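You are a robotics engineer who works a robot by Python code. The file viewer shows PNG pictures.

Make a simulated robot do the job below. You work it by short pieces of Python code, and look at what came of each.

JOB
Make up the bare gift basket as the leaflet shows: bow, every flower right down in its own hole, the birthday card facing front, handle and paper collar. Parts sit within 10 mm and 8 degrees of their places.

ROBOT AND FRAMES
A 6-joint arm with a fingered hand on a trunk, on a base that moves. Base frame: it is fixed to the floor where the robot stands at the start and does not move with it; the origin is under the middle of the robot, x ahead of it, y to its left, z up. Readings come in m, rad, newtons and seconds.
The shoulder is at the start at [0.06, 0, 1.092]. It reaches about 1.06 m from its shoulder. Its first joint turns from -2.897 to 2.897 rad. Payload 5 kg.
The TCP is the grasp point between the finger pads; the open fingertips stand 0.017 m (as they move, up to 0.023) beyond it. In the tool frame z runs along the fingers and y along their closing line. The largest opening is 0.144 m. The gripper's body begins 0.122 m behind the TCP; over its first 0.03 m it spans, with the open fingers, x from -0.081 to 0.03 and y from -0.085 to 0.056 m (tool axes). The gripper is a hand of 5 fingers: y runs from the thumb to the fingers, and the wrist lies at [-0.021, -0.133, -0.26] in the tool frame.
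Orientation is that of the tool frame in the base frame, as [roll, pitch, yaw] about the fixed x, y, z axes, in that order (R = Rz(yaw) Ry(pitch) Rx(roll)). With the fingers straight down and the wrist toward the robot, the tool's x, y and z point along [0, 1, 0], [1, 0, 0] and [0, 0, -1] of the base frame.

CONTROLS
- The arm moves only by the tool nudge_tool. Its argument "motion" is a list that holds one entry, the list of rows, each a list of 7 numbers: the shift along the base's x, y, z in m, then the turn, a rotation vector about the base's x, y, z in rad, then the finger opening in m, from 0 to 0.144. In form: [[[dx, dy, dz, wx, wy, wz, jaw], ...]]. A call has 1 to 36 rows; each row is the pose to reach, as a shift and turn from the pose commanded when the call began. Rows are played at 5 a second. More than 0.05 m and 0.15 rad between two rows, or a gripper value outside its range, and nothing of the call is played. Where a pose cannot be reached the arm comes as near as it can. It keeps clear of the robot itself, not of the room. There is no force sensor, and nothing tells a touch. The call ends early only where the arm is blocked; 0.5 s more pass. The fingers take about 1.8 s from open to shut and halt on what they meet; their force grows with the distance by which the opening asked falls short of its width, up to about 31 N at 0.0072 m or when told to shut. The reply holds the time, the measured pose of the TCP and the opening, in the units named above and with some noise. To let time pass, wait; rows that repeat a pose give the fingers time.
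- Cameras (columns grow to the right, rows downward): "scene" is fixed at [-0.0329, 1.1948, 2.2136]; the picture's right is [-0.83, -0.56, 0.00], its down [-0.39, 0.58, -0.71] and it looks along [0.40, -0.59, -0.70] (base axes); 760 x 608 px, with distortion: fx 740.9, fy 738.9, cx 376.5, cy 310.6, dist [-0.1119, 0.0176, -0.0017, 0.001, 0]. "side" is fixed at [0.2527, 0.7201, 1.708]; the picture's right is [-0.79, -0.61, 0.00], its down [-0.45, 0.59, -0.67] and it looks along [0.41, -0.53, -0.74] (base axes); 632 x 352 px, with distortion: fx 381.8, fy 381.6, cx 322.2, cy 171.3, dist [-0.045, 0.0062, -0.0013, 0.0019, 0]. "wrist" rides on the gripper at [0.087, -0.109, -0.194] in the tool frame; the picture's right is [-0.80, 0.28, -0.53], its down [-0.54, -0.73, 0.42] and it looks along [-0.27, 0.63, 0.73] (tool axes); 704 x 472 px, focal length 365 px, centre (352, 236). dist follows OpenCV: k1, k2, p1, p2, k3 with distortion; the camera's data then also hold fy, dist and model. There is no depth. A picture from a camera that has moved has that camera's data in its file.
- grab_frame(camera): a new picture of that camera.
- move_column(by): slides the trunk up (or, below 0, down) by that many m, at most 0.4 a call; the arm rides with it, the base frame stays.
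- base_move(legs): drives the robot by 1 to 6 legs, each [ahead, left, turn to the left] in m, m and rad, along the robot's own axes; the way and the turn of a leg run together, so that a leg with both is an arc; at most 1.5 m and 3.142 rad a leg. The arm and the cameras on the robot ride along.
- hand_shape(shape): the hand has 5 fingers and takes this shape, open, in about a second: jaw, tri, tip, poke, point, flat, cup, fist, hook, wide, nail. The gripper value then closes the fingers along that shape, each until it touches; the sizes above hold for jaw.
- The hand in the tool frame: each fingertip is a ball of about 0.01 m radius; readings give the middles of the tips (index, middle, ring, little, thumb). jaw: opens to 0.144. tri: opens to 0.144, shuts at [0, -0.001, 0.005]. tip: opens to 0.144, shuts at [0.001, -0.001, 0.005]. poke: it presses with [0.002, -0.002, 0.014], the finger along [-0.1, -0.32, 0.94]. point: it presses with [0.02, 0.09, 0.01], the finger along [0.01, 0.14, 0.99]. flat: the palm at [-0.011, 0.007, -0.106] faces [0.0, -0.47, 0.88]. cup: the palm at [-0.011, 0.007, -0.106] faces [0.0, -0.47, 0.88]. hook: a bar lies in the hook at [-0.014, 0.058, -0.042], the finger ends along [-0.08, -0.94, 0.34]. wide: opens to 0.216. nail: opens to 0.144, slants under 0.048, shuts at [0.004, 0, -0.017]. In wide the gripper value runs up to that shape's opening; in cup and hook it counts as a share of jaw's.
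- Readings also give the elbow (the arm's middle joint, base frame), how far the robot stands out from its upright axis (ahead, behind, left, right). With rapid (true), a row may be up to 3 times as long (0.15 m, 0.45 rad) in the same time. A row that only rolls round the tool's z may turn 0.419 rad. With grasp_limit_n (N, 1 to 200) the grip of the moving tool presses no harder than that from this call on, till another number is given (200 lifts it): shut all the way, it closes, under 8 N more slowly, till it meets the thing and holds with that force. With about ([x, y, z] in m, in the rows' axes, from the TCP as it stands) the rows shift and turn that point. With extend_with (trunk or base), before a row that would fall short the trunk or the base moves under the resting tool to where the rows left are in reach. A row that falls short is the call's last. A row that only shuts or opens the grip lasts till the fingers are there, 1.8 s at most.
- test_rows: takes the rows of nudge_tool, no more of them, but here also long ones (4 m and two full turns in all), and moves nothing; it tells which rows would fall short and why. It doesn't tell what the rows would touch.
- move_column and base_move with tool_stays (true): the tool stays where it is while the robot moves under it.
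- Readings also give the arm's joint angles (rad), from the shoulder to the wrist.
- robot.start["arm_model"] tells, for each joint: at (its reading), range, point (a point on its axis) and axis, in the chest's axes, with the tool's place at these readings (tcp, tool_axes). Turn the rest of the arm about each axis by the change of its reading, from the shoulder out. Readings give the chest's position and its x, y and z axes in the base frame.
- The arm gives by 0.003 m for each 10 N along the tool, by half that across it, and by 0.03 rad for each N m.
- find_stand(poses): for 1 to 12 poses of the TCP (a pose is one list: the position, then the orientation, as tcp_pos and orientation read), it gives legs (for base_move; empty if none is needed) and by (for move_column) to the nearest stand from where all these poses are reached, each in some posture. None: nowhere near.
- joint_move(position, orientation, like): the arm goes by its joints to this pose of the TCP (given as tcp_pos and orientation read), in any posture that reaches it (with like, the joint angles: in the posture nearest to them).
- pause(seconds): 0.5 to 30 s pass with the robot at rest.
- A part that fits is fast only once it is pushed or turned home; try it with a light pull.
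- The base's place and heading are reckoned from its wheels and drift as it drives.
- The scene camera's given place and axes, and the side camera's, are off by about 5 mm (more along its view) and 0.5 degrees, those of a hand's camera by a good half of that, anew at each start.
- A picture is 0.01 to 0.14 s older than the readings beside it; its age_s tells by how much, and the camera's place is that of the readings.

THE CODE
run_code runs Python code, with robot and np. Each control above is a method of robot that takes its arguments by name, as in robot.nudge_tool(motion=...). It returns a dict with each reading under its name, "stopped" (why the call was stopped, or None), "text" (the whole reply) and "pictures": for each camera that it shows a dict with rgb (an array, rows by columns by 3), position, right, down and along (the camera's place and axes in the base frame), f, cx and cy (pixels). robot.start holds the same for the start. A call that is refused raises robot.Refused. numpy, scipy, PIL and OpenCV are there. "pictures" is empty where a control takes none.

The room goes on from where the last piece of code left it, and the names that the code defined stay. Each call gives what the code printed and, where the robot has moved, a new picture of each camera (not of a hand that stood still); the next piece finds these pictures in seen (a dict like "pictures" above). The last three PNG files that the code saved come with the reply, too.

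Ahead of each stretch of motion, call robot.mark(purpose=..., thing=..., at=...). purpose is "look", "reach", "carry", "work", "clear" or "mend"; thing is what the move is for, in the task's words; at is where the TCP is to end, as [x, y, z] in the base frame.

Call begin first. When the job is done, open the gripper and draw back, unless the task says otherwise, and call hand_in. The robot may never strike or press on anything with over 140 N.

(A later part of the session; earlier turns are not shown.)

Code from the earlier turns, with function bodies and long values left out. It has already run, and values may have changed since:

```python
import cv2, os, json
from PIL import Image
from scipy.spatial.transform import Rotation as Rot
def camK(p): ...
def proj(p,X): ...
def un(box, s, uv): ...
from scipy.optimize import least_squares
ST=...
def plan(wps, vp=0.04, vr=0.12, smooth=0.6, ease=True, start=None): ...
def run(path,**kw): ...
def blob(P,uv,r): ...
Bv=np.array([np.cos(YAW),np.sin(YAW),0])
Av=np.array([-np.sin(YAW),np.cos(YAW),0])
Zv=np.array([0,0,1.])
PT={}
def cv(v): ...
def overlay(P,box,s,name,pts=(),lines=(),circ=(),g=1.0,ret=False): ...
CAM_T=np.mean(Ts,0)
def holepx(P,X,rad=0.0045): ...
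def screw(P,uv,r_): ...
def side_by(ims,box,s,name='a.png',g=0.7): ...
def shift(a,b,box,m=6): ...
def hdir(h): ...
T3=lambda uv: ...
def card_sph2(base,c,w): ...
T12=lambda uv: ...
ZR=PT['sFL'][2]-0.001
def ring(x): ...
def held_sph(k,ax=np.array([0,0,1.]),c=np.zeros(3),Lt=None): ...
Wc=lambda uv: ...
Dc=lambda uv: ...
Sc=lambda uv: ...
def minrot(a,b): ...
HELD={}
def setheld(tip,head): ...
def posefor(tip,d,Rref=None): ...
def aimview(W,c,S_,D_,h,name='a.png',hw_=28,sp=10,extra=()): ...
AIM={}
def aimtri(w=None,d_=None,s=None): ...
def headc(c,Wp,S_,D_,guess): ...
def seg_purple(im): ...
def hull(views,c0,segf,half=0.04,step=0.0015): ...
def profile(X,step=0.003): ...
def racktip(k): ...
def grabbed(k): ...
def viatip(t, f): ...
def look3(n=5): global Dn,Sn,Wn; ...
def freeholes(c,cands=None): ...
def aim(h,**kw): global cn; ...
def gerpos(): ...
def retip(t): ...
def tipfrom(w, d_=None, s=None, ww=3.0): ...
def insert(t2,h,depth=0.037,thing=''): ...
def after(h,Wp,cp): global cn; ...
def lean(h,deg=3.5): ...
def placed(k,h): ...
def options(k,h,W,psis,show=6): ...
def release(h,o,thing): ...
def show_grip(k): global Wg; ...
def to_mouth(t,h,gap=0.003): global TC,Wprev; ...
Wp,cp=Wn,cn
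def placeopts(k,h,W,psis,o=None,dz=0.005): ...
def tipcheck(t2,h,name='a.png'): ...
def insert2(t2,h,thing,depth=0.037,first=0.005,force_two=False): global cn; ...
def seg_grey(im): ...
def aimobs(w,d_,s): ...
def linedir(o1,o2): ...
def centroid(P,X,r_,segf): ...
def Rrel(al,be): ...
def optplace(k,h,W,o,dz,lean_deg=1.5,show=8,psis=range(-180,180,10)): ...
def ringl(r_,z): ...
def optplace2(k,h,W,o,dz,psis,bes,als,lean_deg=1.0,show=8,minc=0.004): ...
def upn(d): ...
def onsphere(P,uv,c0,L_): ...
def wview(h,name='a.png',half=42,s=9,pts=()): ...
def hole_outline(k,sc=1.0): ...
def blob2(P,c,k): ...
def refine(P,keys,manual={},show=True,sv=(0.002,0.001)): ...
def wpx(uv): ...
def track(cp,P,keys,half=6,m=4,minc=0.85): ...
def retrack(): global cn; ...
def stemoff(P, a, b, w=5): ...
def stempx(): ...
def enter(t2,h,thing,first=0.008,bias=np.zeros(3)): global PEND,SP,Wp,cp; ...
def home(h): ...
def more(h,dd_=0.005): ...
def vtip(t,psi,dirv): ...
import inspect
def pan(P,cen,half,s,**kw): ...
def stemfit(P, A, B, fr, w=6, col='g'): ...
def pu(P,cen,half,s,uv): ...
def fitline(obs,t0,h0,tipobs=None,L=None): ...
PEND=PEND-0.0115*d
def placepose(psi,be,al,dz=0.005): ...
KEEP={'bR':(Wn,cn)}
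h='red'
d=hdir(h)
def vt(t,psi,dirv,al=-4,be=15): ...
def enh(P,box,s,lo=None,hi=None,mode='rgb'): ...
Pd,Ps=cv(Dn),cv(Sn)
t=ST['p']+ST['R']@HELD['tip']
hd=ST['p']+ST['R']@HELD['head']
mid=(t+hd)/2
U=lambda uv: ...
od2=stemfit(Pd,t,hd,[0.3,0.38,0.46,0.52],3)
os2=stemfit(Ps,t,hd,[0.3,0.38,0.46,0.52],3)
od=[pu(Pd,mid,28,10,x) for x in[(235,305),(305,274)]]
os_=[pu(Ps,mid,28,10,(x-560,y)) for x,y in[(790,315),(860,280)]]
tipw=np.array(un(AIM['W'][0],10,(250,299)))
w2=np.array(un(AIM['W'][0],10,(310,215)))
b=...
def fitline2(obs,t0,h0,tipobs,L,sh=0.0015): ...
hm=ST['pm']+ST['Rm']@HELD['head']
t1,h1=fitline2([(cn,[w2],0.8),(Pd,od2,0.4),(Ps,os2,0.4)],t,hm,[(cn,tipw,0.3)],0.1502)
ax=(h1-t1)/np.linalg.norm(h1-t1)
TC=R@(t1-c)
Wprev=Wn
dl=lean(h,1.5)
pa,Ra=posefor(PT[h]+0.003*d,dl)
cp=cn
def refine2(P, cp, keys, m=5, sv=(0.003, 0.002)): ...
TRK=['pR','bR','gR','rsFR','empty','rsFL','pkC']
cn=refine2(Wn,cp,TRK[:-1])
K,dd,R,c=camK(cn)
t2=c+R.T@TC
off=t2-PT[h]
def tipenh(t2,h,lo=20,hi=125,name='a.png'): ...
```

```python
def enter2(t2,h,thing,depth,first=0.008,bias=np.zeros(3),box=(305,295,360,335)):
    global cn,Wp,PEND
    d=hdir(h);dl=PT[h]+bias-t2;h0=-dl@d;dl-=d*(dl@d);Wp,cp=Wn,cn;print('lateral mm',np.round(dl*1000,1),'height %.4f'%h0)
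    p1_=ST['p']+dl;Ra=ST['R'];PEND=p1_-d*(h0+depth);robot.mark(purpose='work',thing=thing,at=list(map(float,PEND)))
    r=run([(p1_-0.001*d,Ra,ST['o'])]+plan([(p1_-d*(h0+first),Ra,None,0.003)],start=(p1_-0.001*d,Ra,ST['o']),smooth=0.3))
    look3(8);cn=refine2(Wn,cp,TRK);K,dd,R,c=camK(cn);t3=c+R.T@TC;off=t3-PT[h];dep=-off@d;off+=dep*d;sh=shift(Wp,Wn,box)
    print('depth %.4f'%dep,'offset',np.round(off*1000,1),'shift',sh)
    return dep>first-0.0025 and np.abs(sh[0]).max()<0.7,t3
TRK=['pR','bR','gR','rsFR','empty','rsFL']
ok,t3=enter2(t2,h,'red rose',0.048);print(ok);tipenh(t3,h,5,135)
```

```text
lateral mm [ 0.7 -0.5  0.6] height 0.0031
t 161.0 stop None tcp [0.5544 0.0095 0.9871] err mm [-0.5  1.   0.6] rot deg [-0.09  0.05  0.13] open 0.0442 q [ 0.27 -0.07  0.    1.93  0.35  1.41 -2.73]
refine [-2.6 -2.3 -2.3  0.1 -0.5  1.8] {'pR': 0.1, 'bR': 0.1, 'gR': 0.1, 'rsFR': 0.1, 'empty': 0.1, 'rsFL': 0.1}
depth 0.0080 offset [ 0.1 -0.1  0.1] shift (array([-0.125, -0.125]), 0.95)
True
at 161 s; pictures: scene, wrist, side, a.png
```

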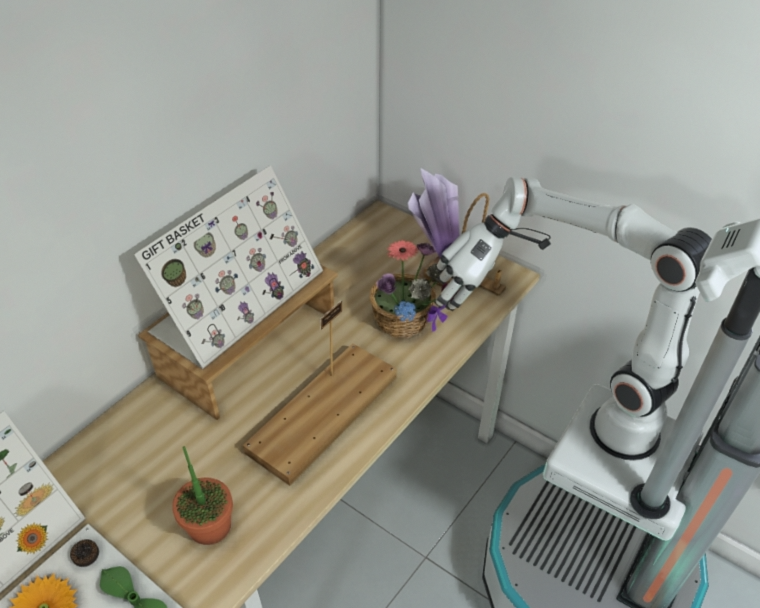

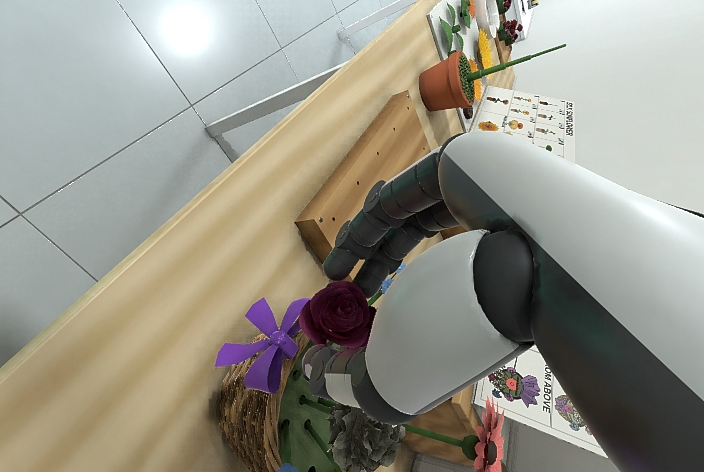

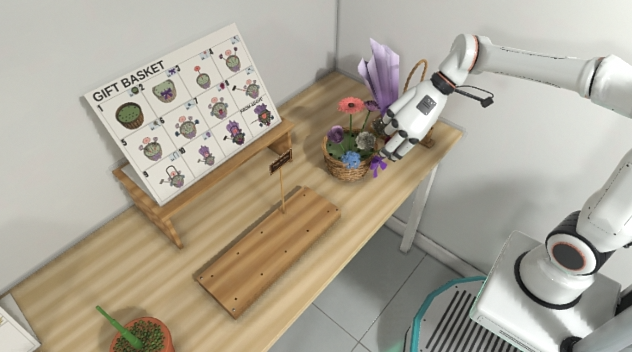

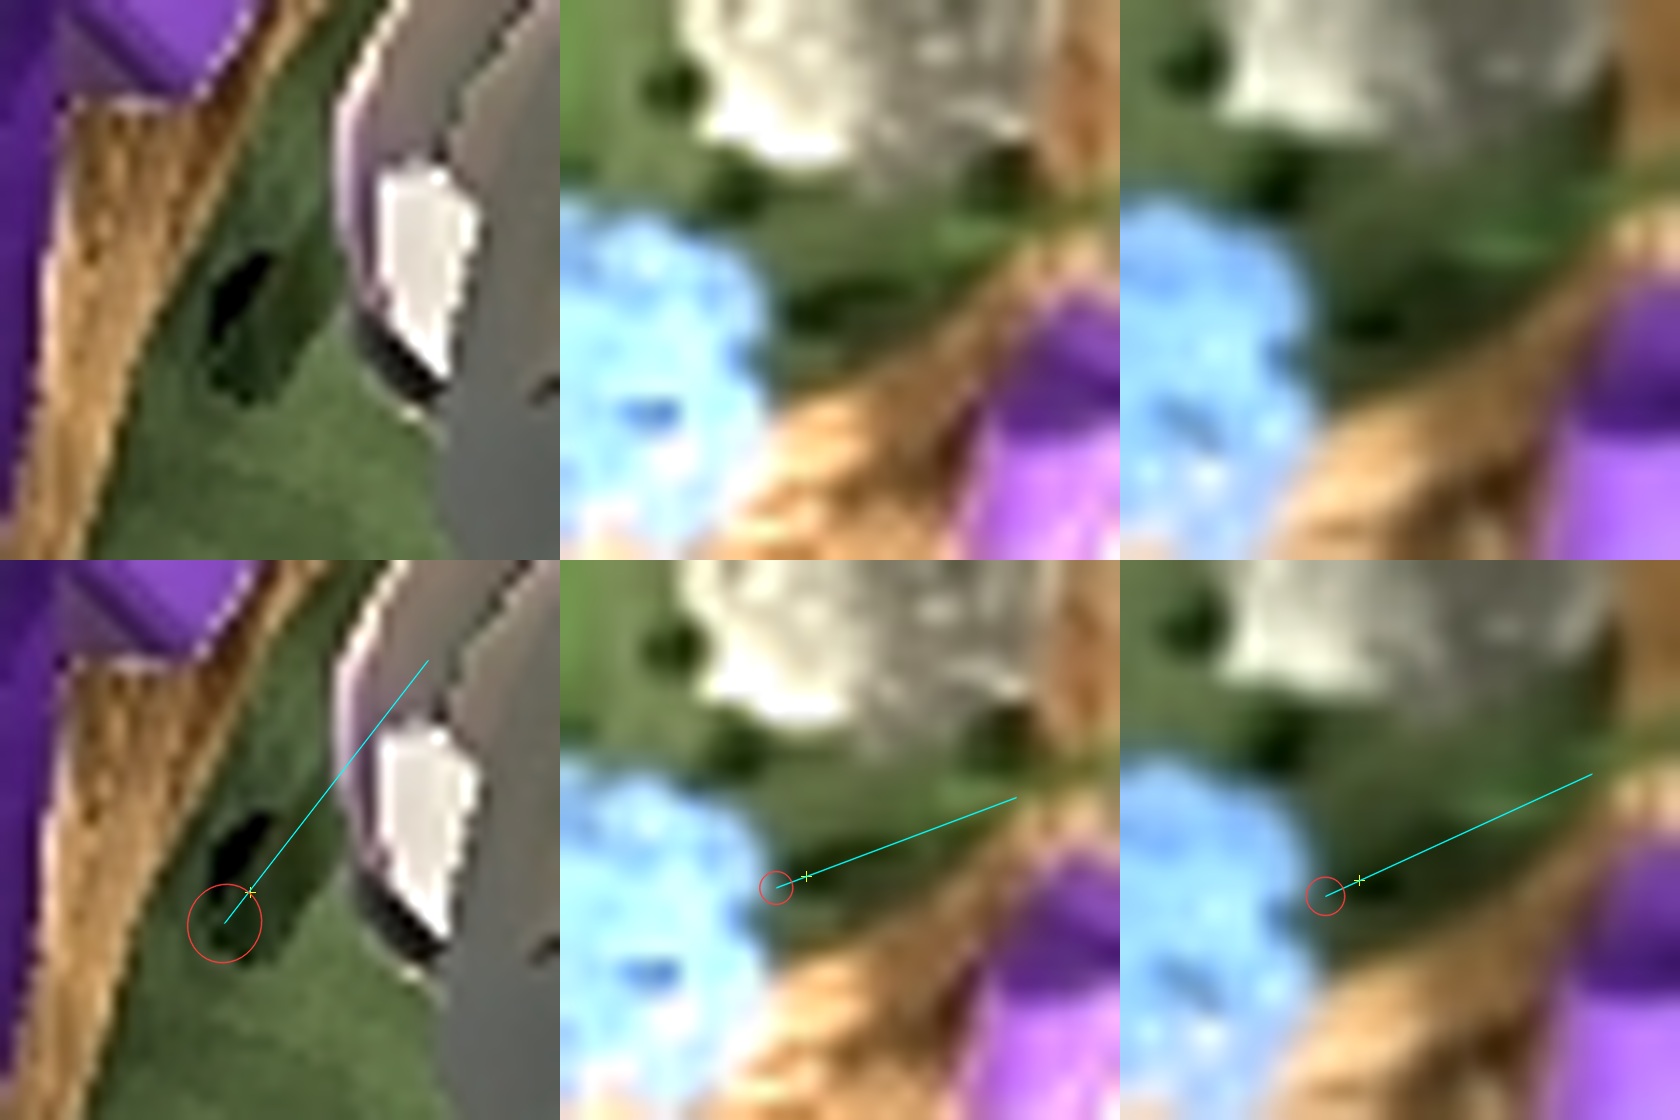

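```python
Wq=Wn;p_before=ST['pm'].copy();Sq,Dq=Sn,Dn
r=run(plan([(PEND,ST['R'],None,0.008)],smooth=0.4));look3(6)
print('went',-(ST['pm']-p_before)@d,'lag along axis mm',(ST['pm']-ST['p'])@d*1000,'head shift',shift(Wq,Wn,(305,295,360,335)),r['fingertips'])
side_by([Wq,Wn],(235,265,405,465),4)
```

```text
t 162.6 stop None tcp [0.5795 0.0071 0.9605] err mm [-0.8 -0.1  4.9] rot deg [-0.02 -0.18  0.16] open 0.0447 q [ 0.26  0.01  0.    1.91  0.39  1.34 -2.74]
went 0.03654921446021245 lag along axis mm 4.271615009401002 head shift (array([ 0.375, -6.   ]), 0.64) [[0.0132, 0.0311, 0.0051], [-0.0125, 0.0319, 0.006], [-0.0362, -0.0074, -0.093], [-0.0519, -0.0087, -0.1001], [-0.0002, -0.0333, 0.0043]]
at 163 s; pictures: scene, wrist, side, a.png
```

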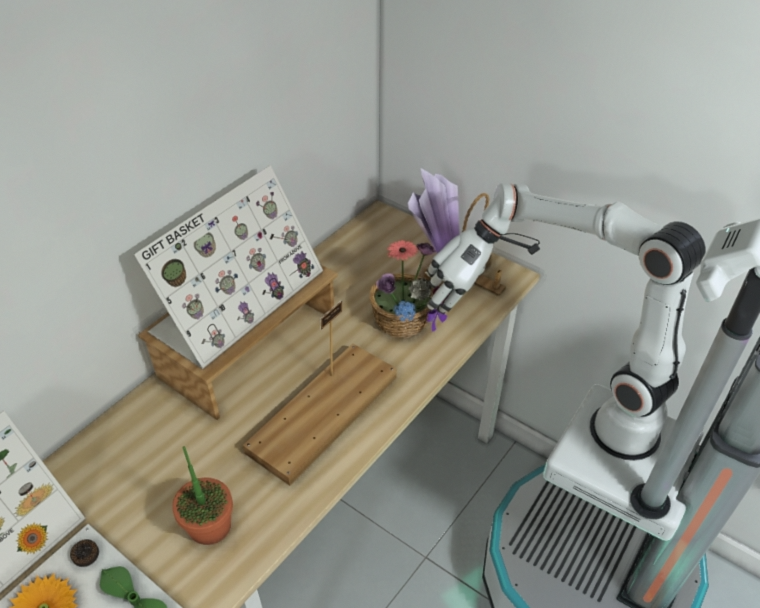

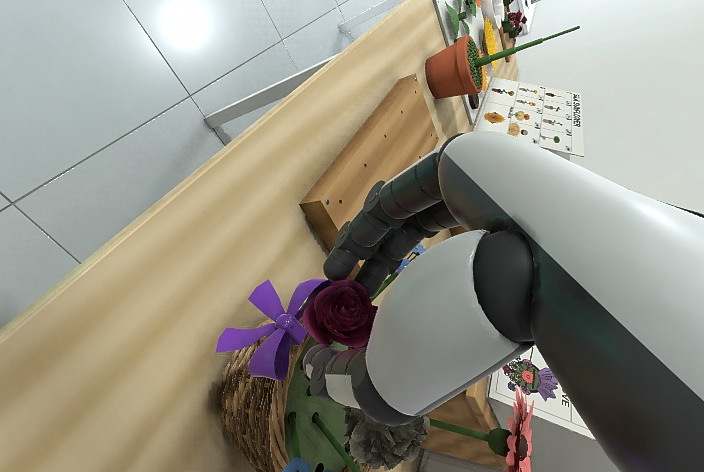

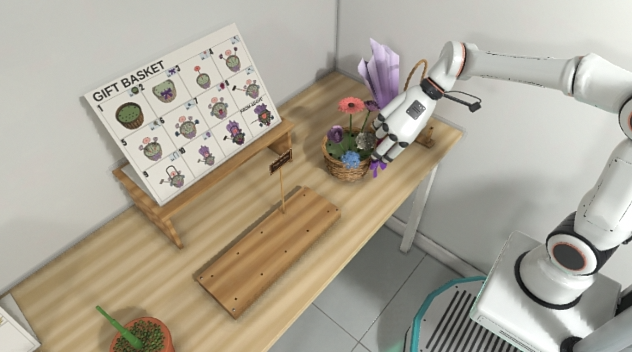

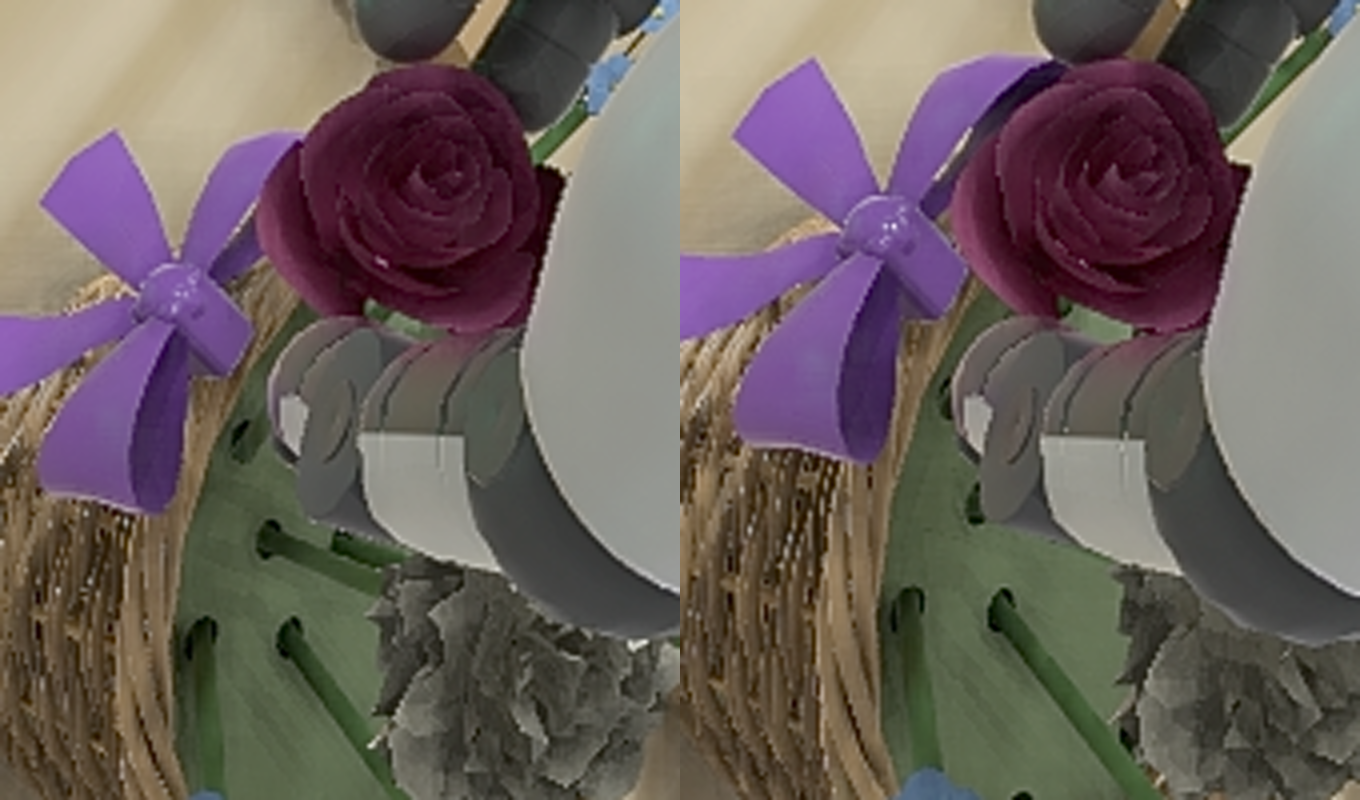

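```python
cp=cn;look3(12);cn=refine2(Wn,cp,['pR','bR','rsFR','empty','rsFL'],m=6)
# feature shifts of the rose in the hand camera
for box in[(335,298,357,320),(312,300,340,335),(345,285,368,310)]:print(box,shift(Wq,Wn,box))
K,dd,R,c=camK(cn);tipnom=c+R.T@TC;off=tipnom-PT[h];print('nominal depth',-off@d,'lat',(off-d*(off@d))*1000)
hm=ST['pm']+ST['Rm']@HELD['head'];v=hm-PT[h];print('unshifted head',hm,np.linalg.norm(v),np.degrees(np.arccos(v[2]/np.linalg.norm(v))),np.degrees(np.arccos(d[2])))
Pd,Ps=cv(Dn),cv(Sn)
a=[pan(P,PT[h]+0.06*d,28,10,g=0.6) for P in(Pd,Ps)];b=[pan(P,PT[h]+0.06*d,28,10,g=0.6,pts=[PT[h],hm],lines=[np.array([PT[h],PT[h]+0.1*d])]) for P in(Pd,Ps)]
Image.fromarray(np.vstack([np.hstack(a),np.hstack(b)])).save('a.png')
```

```text
refine [-0.4 -0.1 -1.6 -0.9 -2.3  1.5] {'pR': 0.4, 'bR': 0.2, 'rsFR': 0.1, 'empty': 0.2, 'rsFL': 0.2}
(335, 298, 357, 320) (array([ 4.125, -0.5  ]), 0.77)
(312, 300, 340, 335) (array([ 4.125, -0.5  ]), 0.76)
(345, 285, 368, 310) (array([5.125, 3.5  ]), 0.7)
nominal depth 0.04196432534694159 lat [ 1.7032 -0.5284  1.4247]
unshifted head [0.5827 0.0067 0.9576] 0.10630273368009903 39.68961017978483 39.485856360246096
at 163 s; pictures: a.png
```

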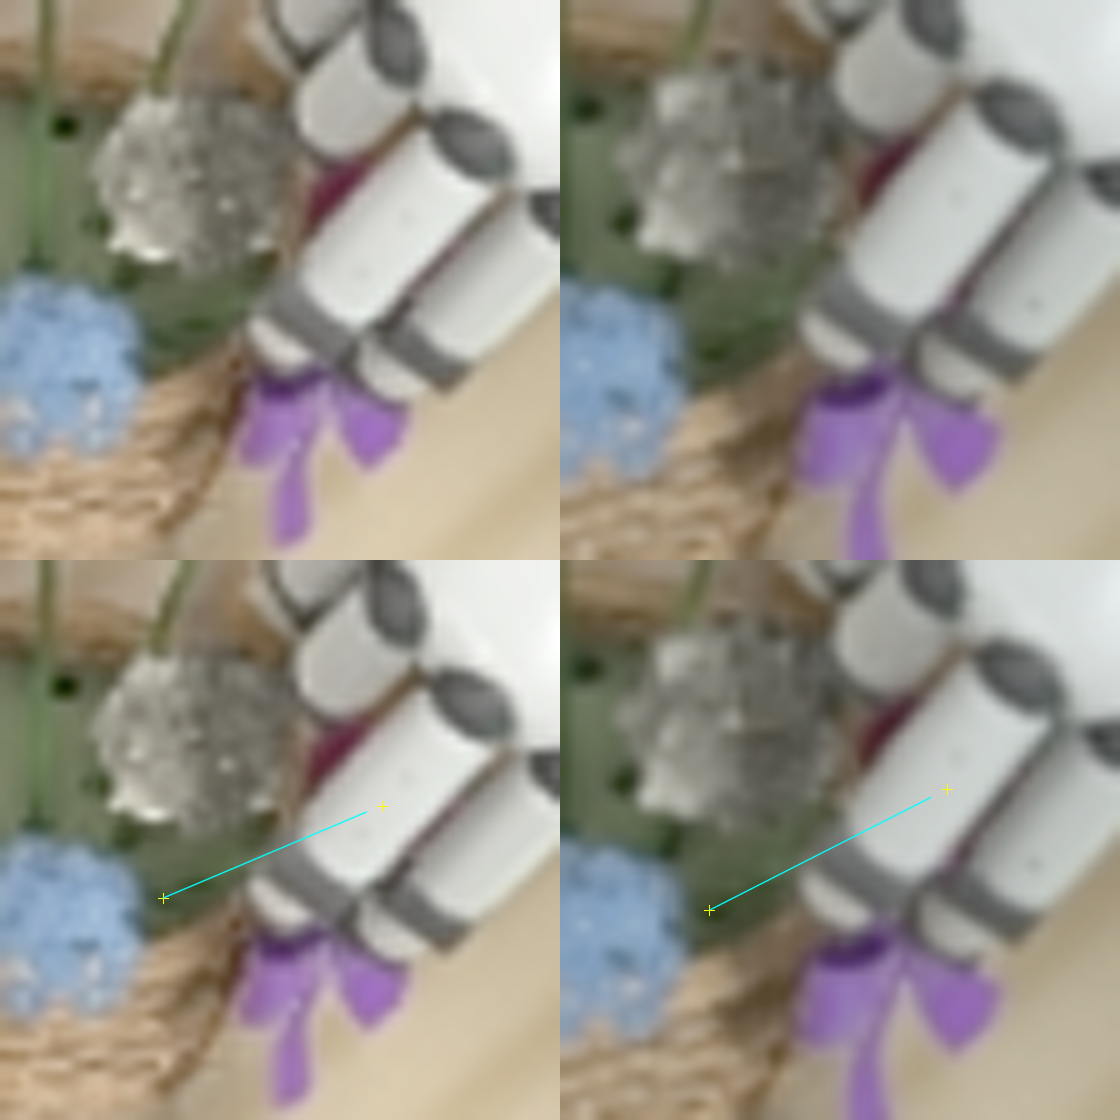

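```python
def prep(P,box,s=4):
    x0,y0,x1,y1=box;im=cv2.resize(P['rgb'][y0:y1,x0:x1].astype(np.float32),None,fx=s,fy=s,interpolation=cv2.INTER_CUBIC)
    g=np.log(im[...,0]+8);return (cv2.GaussianBlur(g,(0,0),2)-cv2.GaussianBlur(g,(0,0),10)).astype(np.float32),im
box=(290,270,390,360);A,ia=prep(Wq,box);B,ib=prep(Wn,box)
mask=((ia[...,0]>1.9*ia[...,1])&(ia[...,0]>1.1*ia[...,2])).astype(np.uint8);mask=cv2.erode(mask,np.ones((13,13),np.uint8));mask[:,300:]=0
ys,xs=np.nonzero(mask);c0=np.array([xs.mean(),ys.mean()])
def resid(x):
    ca,sa=np.cos(x[2])*(1+x[3]),np.sin(x[2])*(1+x[3]);X=ca*(xs-c0[0])-sa*(ys-c0[1])+c0[0]+4*x[0];Y=sa*(xs-c0[0])+ca*(ys-c0[1])+c0[1]+4*x[1]
    from scipy.ndimage import map_coordinates
    return map_coordinates(B,[Y,X],order=1)-A[ys,xs]
rr=least_squares(resid,[4.1,-0.5,0,0],loss='soft_l1',f_scale=0.05,x_scale=[1,1,0.02,0.02],diff_step=None);print(rr.x,c0/4+box[:2])
u0=c0/4+box[:2];dep0=(ST['Rm']@(HELD['head']-0.008*HELD['ax']*-1-CAM_T))@cv(Wn)['along'];print(dep0)
def cam3(u,z):return np.array([(u[0]-352)/365*z,(u[1]-236)/365*z,z])
dv=cam3(u0+rr.x[:2],dep0/(1+rr.x[3]))-cam3(u0,dep0);c_=cv(Wn);dw=dv@np.array([c_['right'],c_['down'],c_['along']]);print('world shift',dw*1000,'axial',dw@d*1000,'tool',ST['Rm'].T@dw*1000,ST['Rm'][:,2])
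Image.fromarray(np.clip(np.hstack([A,B])*600+128,0,255).astype(np.uint8)).resize((1600,720)).save('a.png')
```

```text
[ 3.8967 -0.7376  0.0222  0.003 ] [337.2279 315.6259]
0.22947675412639193
world shift [0.319  0.9056 2.4535] axial 1.722081069495862 tool [-1.449   0.715  -2.0811] [ 0.4495 -0.0383 -0.8925]
at 163 s; pictures: a.png
```

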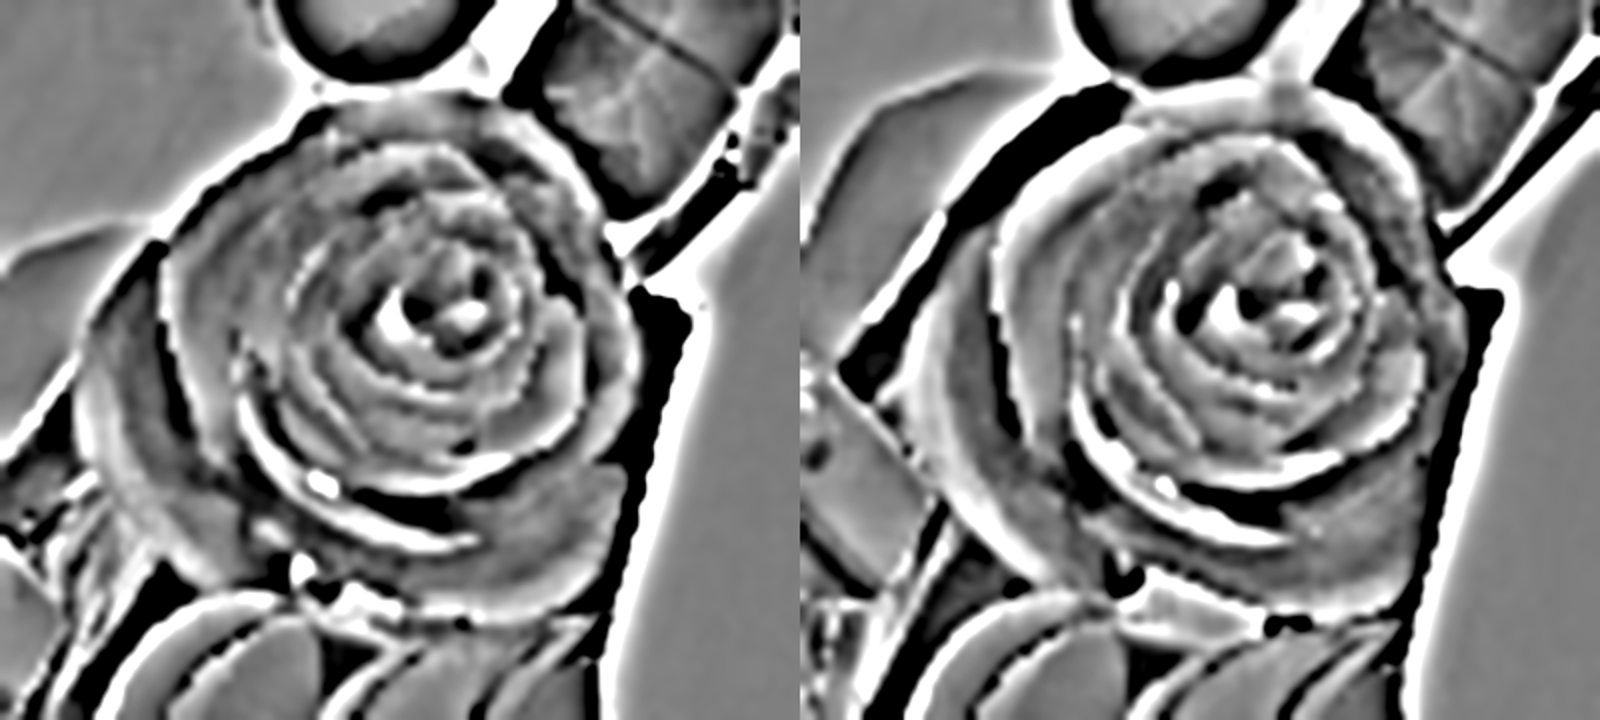

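```python
n_=np.cross(np.cross(d,Zv),d);n_/=np.linalg.norm(n_);print(n_)
W1=Wn;p0=ST['p'].copy();pe=p0+0.0045*n_
robot.mark(purpose='work',thing='red rose',at=list(map(float,pe)))
r=run(plan([(p0+0.0045*n_+0.005*d,ST['R'],None,0.003),(pe,ST['R'],None,0.002)],smooth=0.3))
cp=cn;look3(8);cn=refine2(Wn,cp,['pR','bR','rsFR','empty','rsFL'],m=6)
K,dd,R,c=camK(cn);tipnom=c+R.T@TC;off=tipnom-PT[h];print('nominal depth',-off@d,'lat',(off-d*(off@d))*1000)
print('lag axial',(ST['pm']-ST['p'])@d*1000,'lateral',(ST['pm']-ST['p'])@n_*1000,shift(Wq,Wn,(312,300,340,335),8),shift(Wq,Wn,(335,298,357,320),8),r['fingertips'])
side_by([W1,Wn],(235,265,405,465),4)
```

```text
[ 0.7707 -0.0416  0.6359]
t 164.0 stop None tcp [0.5835 0.0061 0.9593] err mm [-0.2 -0.9  0.9] rot deg [0.01 0.11 0.13] open 0.0442 q [ 0.26  0.03  0.    1.9   0.39  1.35 -2.74]
refine [-0.3 -0.7 -1.8 -0.9 -2.5  0.3] {'pR': 0.1, 'bR': 0.1, 'rsFR': 0.0, 'empty': 0.1, 'rsFL': 0.1}
nominal depth 0.04614690990456742 lat [ 3.1102 -0.8007  2.5944]
lag axial 0.7713600007449718 lateral 0.4028201912437114 (array([ 3.125, -0.875]), 0.77) (array([ 3.75 , -0.875]), 0.8) [[0.0132, 0.0311, 0.0051], [-0.0125, 0.0319, 0.006], [-0.0362, -0.0074, -0.093], [-0.0519, -0.0087, -0.1001], [-0.0002, -0.0333, 0.0043]]
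at 164 s; pictures: scene, wrist, side, a.png
```

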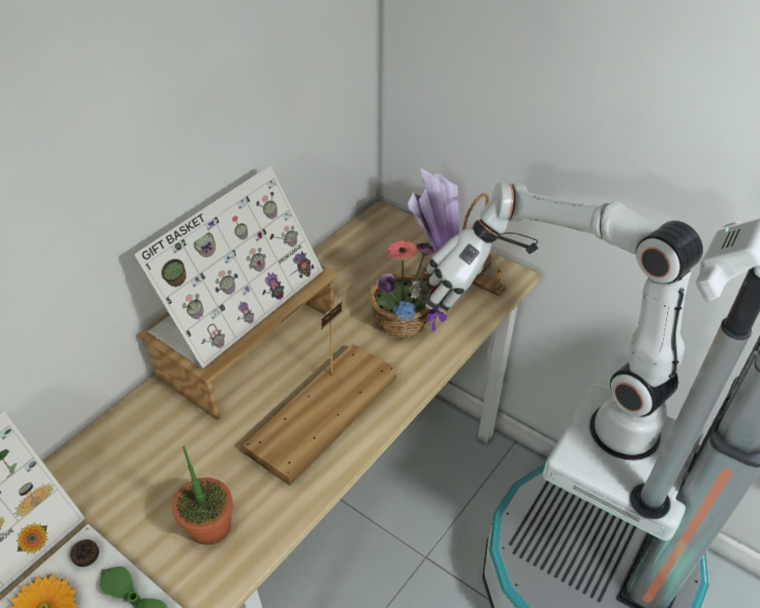

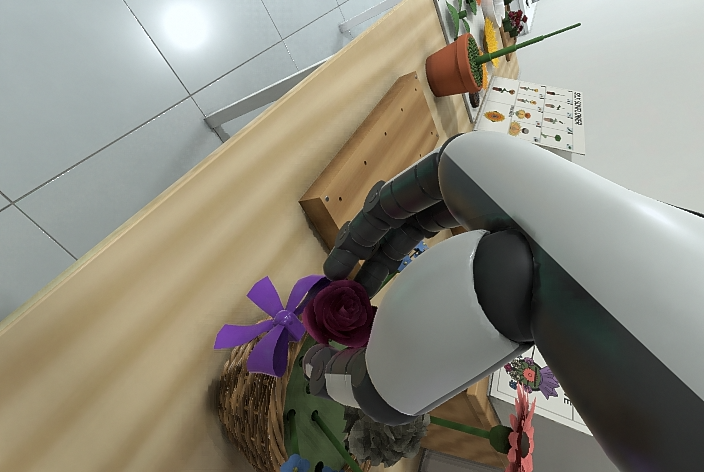

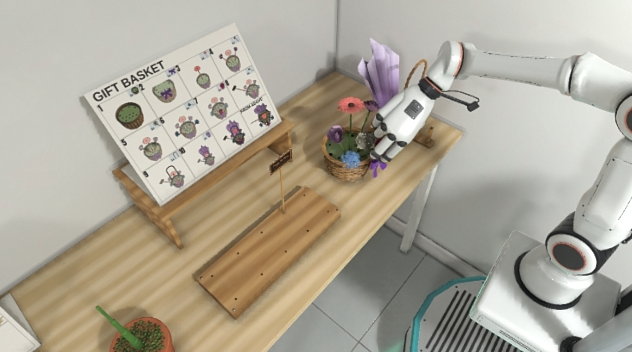

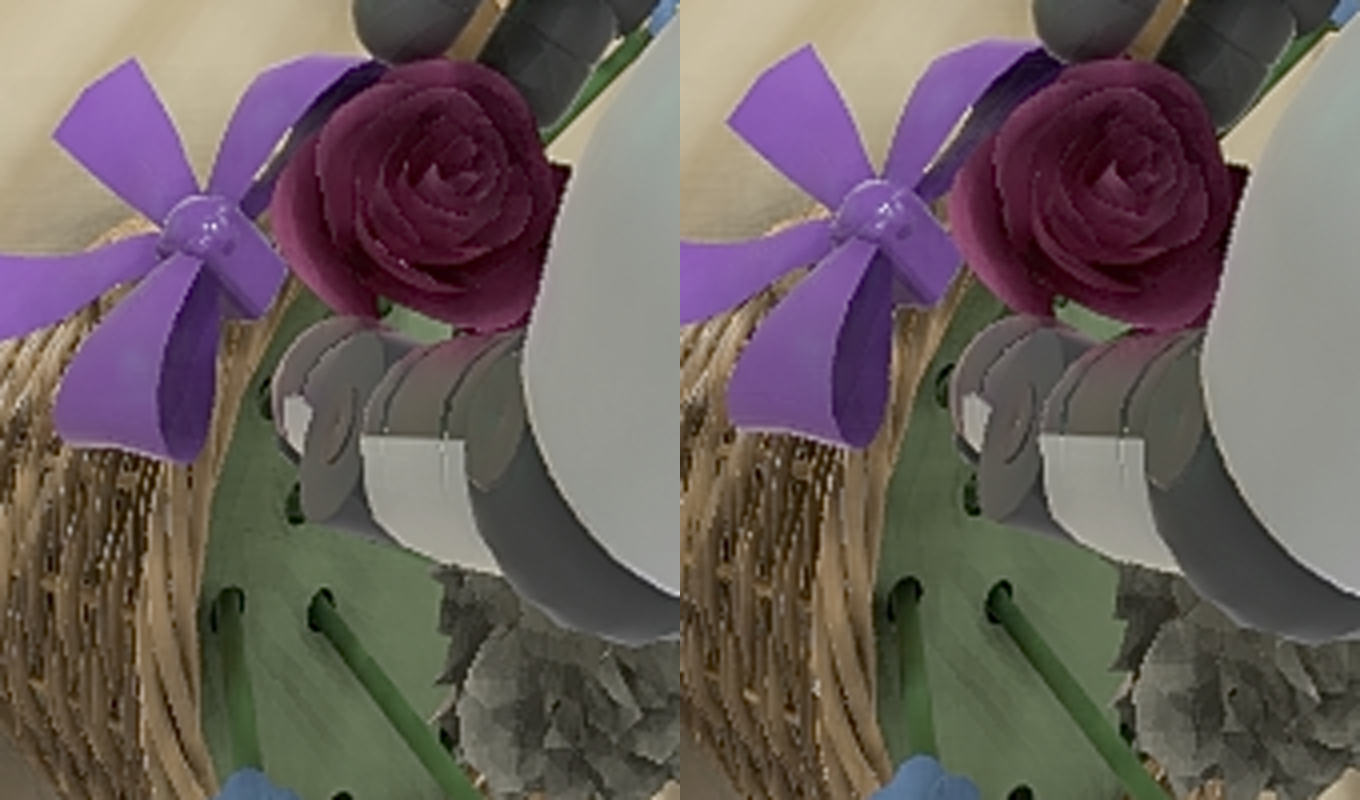

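```python
W2=Wn;pe=ST['p']+0.0008*n_-0.004*d
robot.mark(purpose='work',thing='red rose',at=list(map(float,pe)))
r=run(plan([(pe,ST['R'],None,0.002)],smooth=0.3))
cp=cn;look3(8);cn=refine2(Wn,cp,['pR','bR','rsFR','empty','rsFL'],m=6)
K,dd,R,c=camK(cn);tipnom=c+R.T@TC;off=tipnom-PT[h];print('nominal depth',-off@d,'lat',(off-d*(off@d))*1000)
print('lag axial',(ST['pm']-ST['p'])@d*1000,'lateral',(ST['pm']-ST['p'])@n_*1000,shift(W2,Wn,(315,300,343,335),8),shift(W2,Wn,(338,298,360,320),8),r['fingertips'])
```

```text
t 164.8 stop None tcp [0.5863 0.0076 0.9596] err mm [-0.6  0.8  3.7] rot deg [-0.09  0.1   0.02] open 0.0439 q [ 0.26  0.03  0.    1.89  0.39  1.34 -2.73]
refine [ 0.4 -2.4 -3.9  0.1 -1.7  1.1] {'pR': 0.1, 'bR': 0.2, 'rsFR': 0.1, 'empty': 0.1, 'rsFL': 0.1}
nominal depth 0.04712497205122407 lat [ 4.7822 -0.303   3.9479]
lag axial 3.27638614357271 lateral 1.8890622896654008 (array([-0.375, -0.625]), 0.89) (array([-0.5  , -0.625]), 0.88) [[0.0132, 0.0311, 0.0051], [-0.011, 0.0318, 0.006], [-0.0362, -0.0074, -0.093], [-0.0519, -0.0087, -0.1001], [0.0012, -0.0334, 0.0037]]
at 165 s; pictures: scene, wrist, side
```

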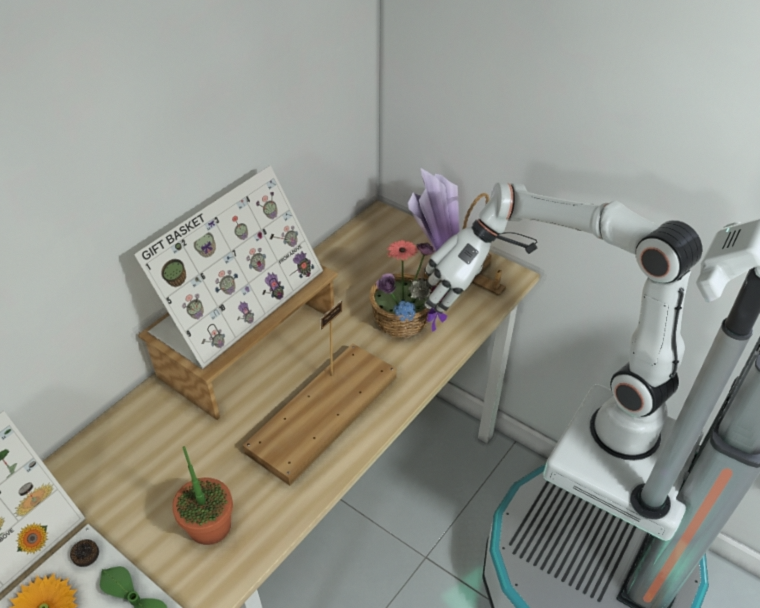

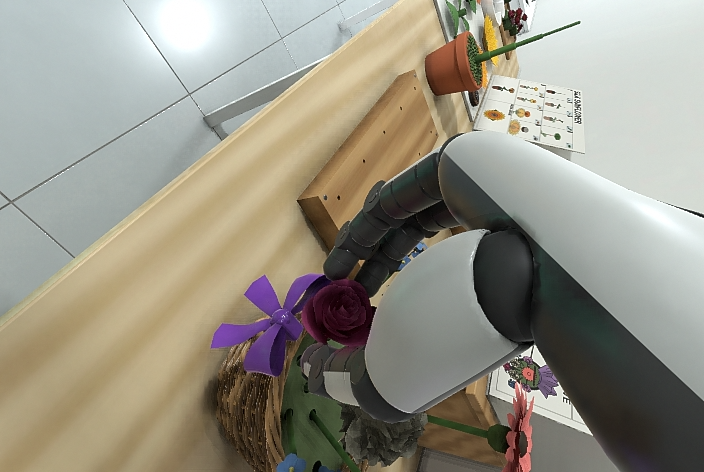

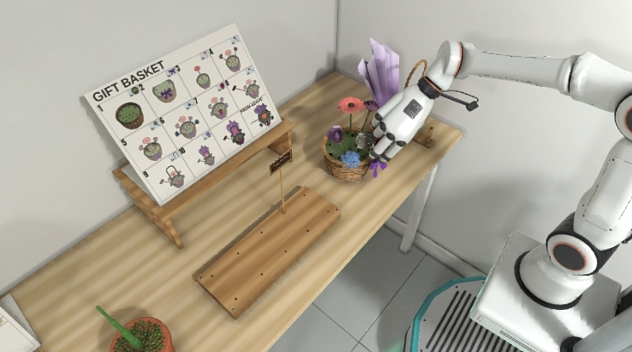

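```python
placed('red','red');r=release('red',0.056,'red rose');look3(10)
cc=np.array([0.710,0.2853,1.049]);Pg=KEEP['gripred'][1];Po=KEEP['overred2'][1];Pd,Ps=cv(Dn),cv(Sn)
a=[pan(Pg,cc,62,6,g=0.8,pts=[cc]),pan(Po,cc,62,6,g=0.8,pts=[cc])];b=[pan(Pd,cc,31,12,g=0.8,pts=[cc]),pan(Ps,cc,31,12,g=0.8,pts=[cc])]
Image.fromarray(np.vstack([np.hstack(a),np.hstack(b)])).save('a.png')
```

```text
t 166.3 stop None tcp [0.5876 0.0058 0.9578] err mm [ 0.7 -1.   1.9] rot deg [-0.09  0.1   0.13] open 0.0551 q [ 0.26  0.04  0.    1.89  0.39  1.34 -2.74]
at 166 s; pictures: scene, wrist, side, a.png
```

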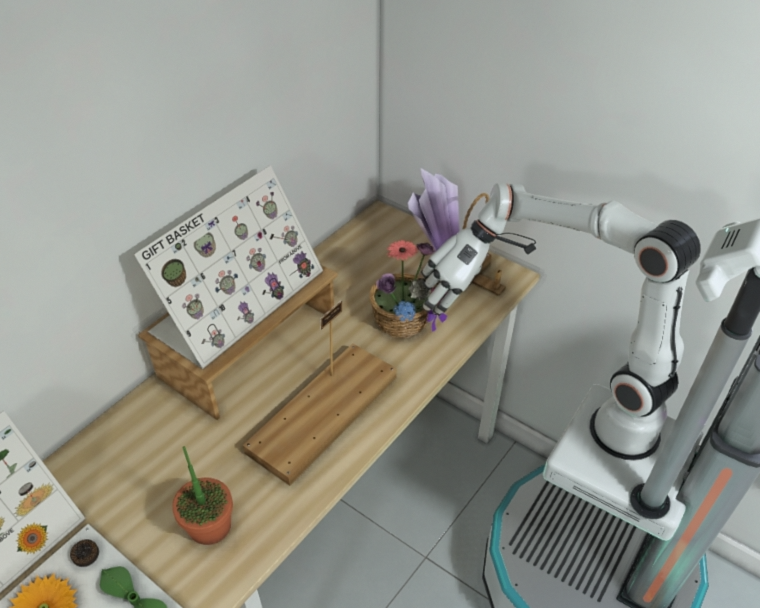

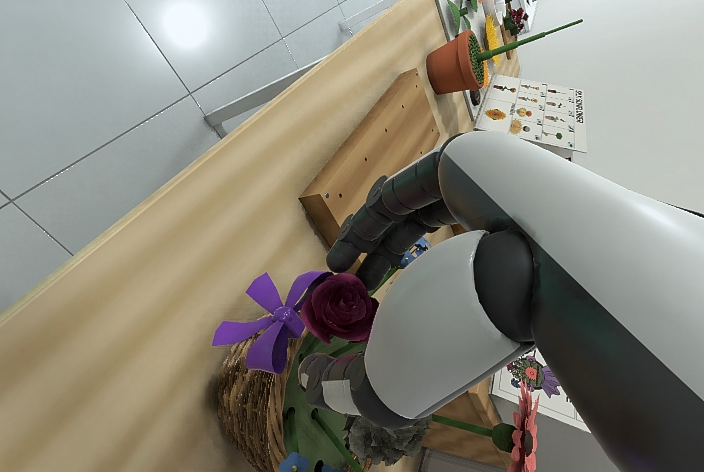

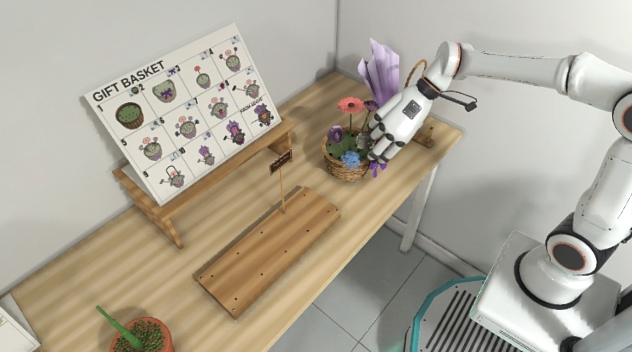

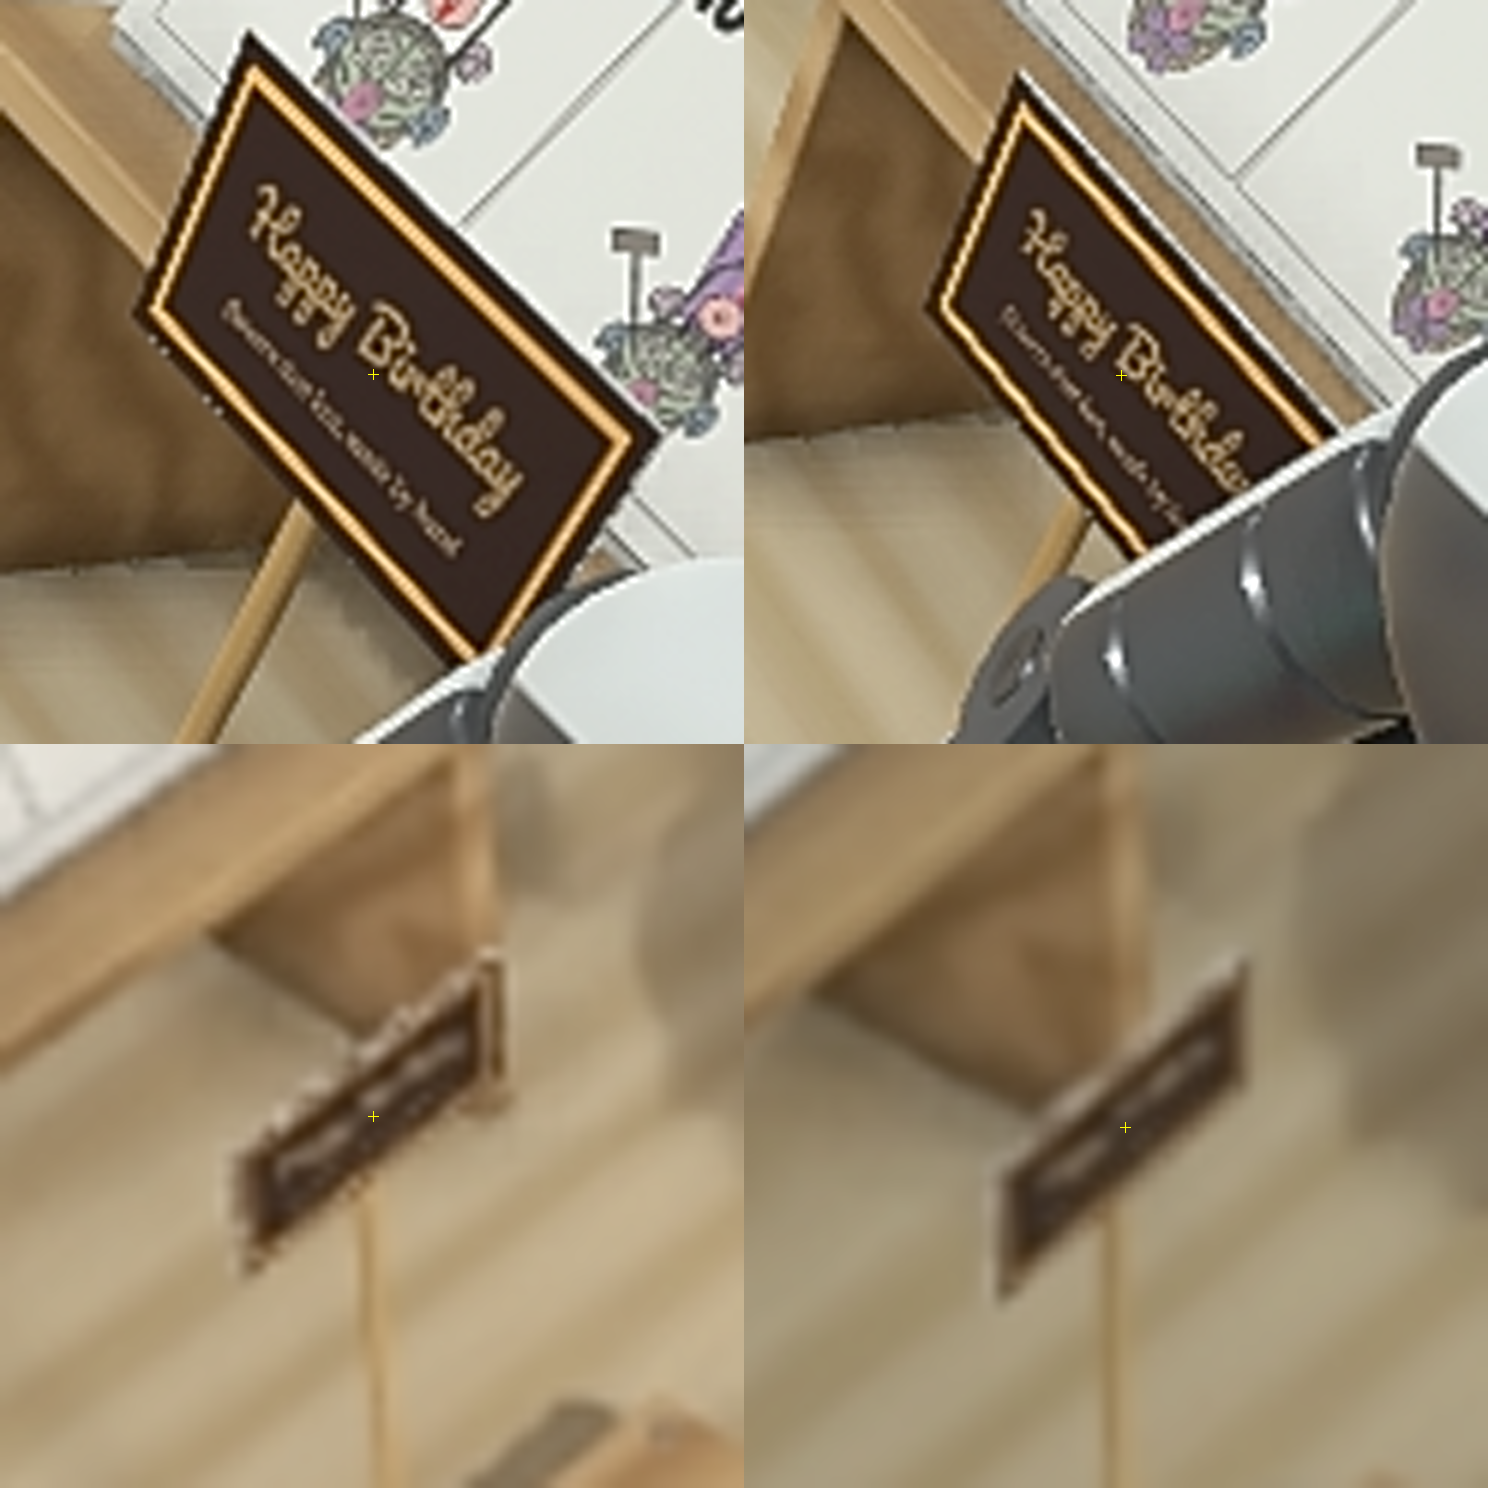

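```python
def reg(key,keys):
    P=KEEP[key][0];c=cv(P);man={}
    for k in keys:
        u=proj(c,PT[k])[0]
        try:b=screw(P,u,holepx(c,PT[k],0.004)[1]+1) if k.startswith('rs') else blob(P,u) 
        except Exception as e:print(k,e);continue
        man[k]=b
    return refine(P,[],man)
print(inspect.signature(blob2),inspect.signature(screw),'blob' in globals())
cg=refine(KEEP['gripred'][0],['rsFR','rsFL'],{'empty':blob2(KEEP['gripred'][0],Pg,'empty')});co=refine(KEEP['overred2'][0],['rsFR','rsFL'],{'empty':blob2(KEEP['overred2'][0],Po,'empty')})
OB=[(cg,'TL',pu(Pg,cc,62,6,(248,30)),0.5),(cg,'BL',pu(Pg,cc,62,6,(134,314)),0.5),(cg,'TR',pu(Pg,cc,62,6,(662,437)),0.5),
    (co,'TL',pu(Po,cc,62,6,(1018-744,73)),0.5),(co,'BL',pu(Po,cc,62,6,(922-744,308)),0.5)]
for n,uv in dict(TL=(240,1160),BL=(243,1278),TR=(503,958),BR=(505,1095)).items():OB.append((Pd,n,pu(Pd,cc,31,12,(uv[0],uv[1]-744)),0.6))
for n,uv in dict(TL=(997,1172),BL=(1000,1303),TR=(1248,960),BR=(1245,1090)).items():OB.append((Ps,n,pu(Ps,cc,31,12,(uv[0]-744,uv[1]-744)),0.6))
SL=[(cg,pu(Pg,cc,62,6,(303,515)),0.4),(cg,pu(Pg,cc,62,6,(200,736)),0.4),(Pd,pu(Pd,cc,31,12,(367,1220-744)),0.3),(Pd,pu(Pd,cc,31,12,(385,1478-744)),0.3),(Ps,pu(Ps,cc,31,12,(1113-744,1230-744)),0.3),(Ps,pu(Ps,cc,31,12,(1120-744,1478-744)),0.3)]
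def cardpts(c,Rc,w,hh,t):
    # Rc columns: back, left, up ; c on the stick's axis at plate centre
    return {n:c+Rc@np.array([-t,sy*w/2,sz*hh/2]) for n,sy,sz in(('TL',1,1),('BL',1,-1),('TR',-1,1),('BR',-1,-1))}
def f(x):
    Rc=Rot.from_rotvec(x[3:6]).as_matrix();C=cardpts(x[:3],Rc,*x[6:9]);r=[]
    for P,n,u,sg in OB:r+=list((proj(P,C[n])[0]-u)/sg)
    A,B=x[:3],x[:3]-0.2*Rc[:,2]
    for P,u,sg in SL:
        a,b=proj(P,A-0.02*Rc[:,2])[0],proj(P,A-0.08*Rc[:,2])[0];e=(b-a)/np.linalg.norm(b-a);r.append((u-a)@[-e[1],e[0]]/sg)
    base=x[:3]-Rc[:,2]*(x[2]-ZR)/Rc[2,2];r+=list((base[:2]-[0.722,0.2841])/0.001);r.append((x[8]-0.002)/0.0015)
    return np.array(r)
rr=least_squares(f,np.r_[cc,0,-0.05,-0.05,0.073,0.034,0.002],x_scale=0.001,loss='soft_l1');print(np.round(rr.fun,1));x=rr.x;print(x,np.degrees(x[3:6]));print(np.sqrt(np.diag(np.linalg.inv(rr.jac.T@rr.jac))))
CARD=dict(c=x[:3],R=Rot.from_rotvec(x[3:6]).as_matrix(),w=x[6],h=x[7],t=x[8]);print(CARD['R'],Bv,Av)
```

```text
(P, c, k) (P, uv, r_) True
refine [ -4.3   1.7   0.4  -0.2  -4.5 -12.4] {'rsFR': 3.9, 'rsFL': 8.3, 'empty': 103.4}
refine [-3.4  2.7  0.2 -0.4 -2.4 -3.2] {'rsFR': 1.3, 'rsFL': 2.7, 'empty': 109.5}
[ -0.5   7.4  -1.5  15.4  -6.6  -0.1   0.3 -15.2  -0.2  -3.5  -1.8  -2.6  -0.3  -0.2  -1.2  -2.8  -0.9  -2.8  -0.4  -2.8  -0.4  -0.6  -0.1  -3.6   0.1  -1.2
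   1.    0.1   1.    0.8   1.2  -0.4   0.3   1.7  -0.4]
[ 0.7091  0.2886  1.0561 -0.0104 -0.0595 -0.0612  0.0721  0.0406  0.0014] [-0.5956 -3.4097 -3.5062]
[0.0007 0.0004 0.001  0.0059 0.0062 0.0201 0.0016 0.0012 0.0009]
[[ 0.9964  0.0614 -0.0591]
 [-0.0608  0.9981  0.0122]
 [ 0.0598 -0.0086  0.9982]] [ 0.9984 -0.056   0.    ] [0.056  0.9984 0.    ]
at 166 s; pictures: none, as the robot has not moved
```

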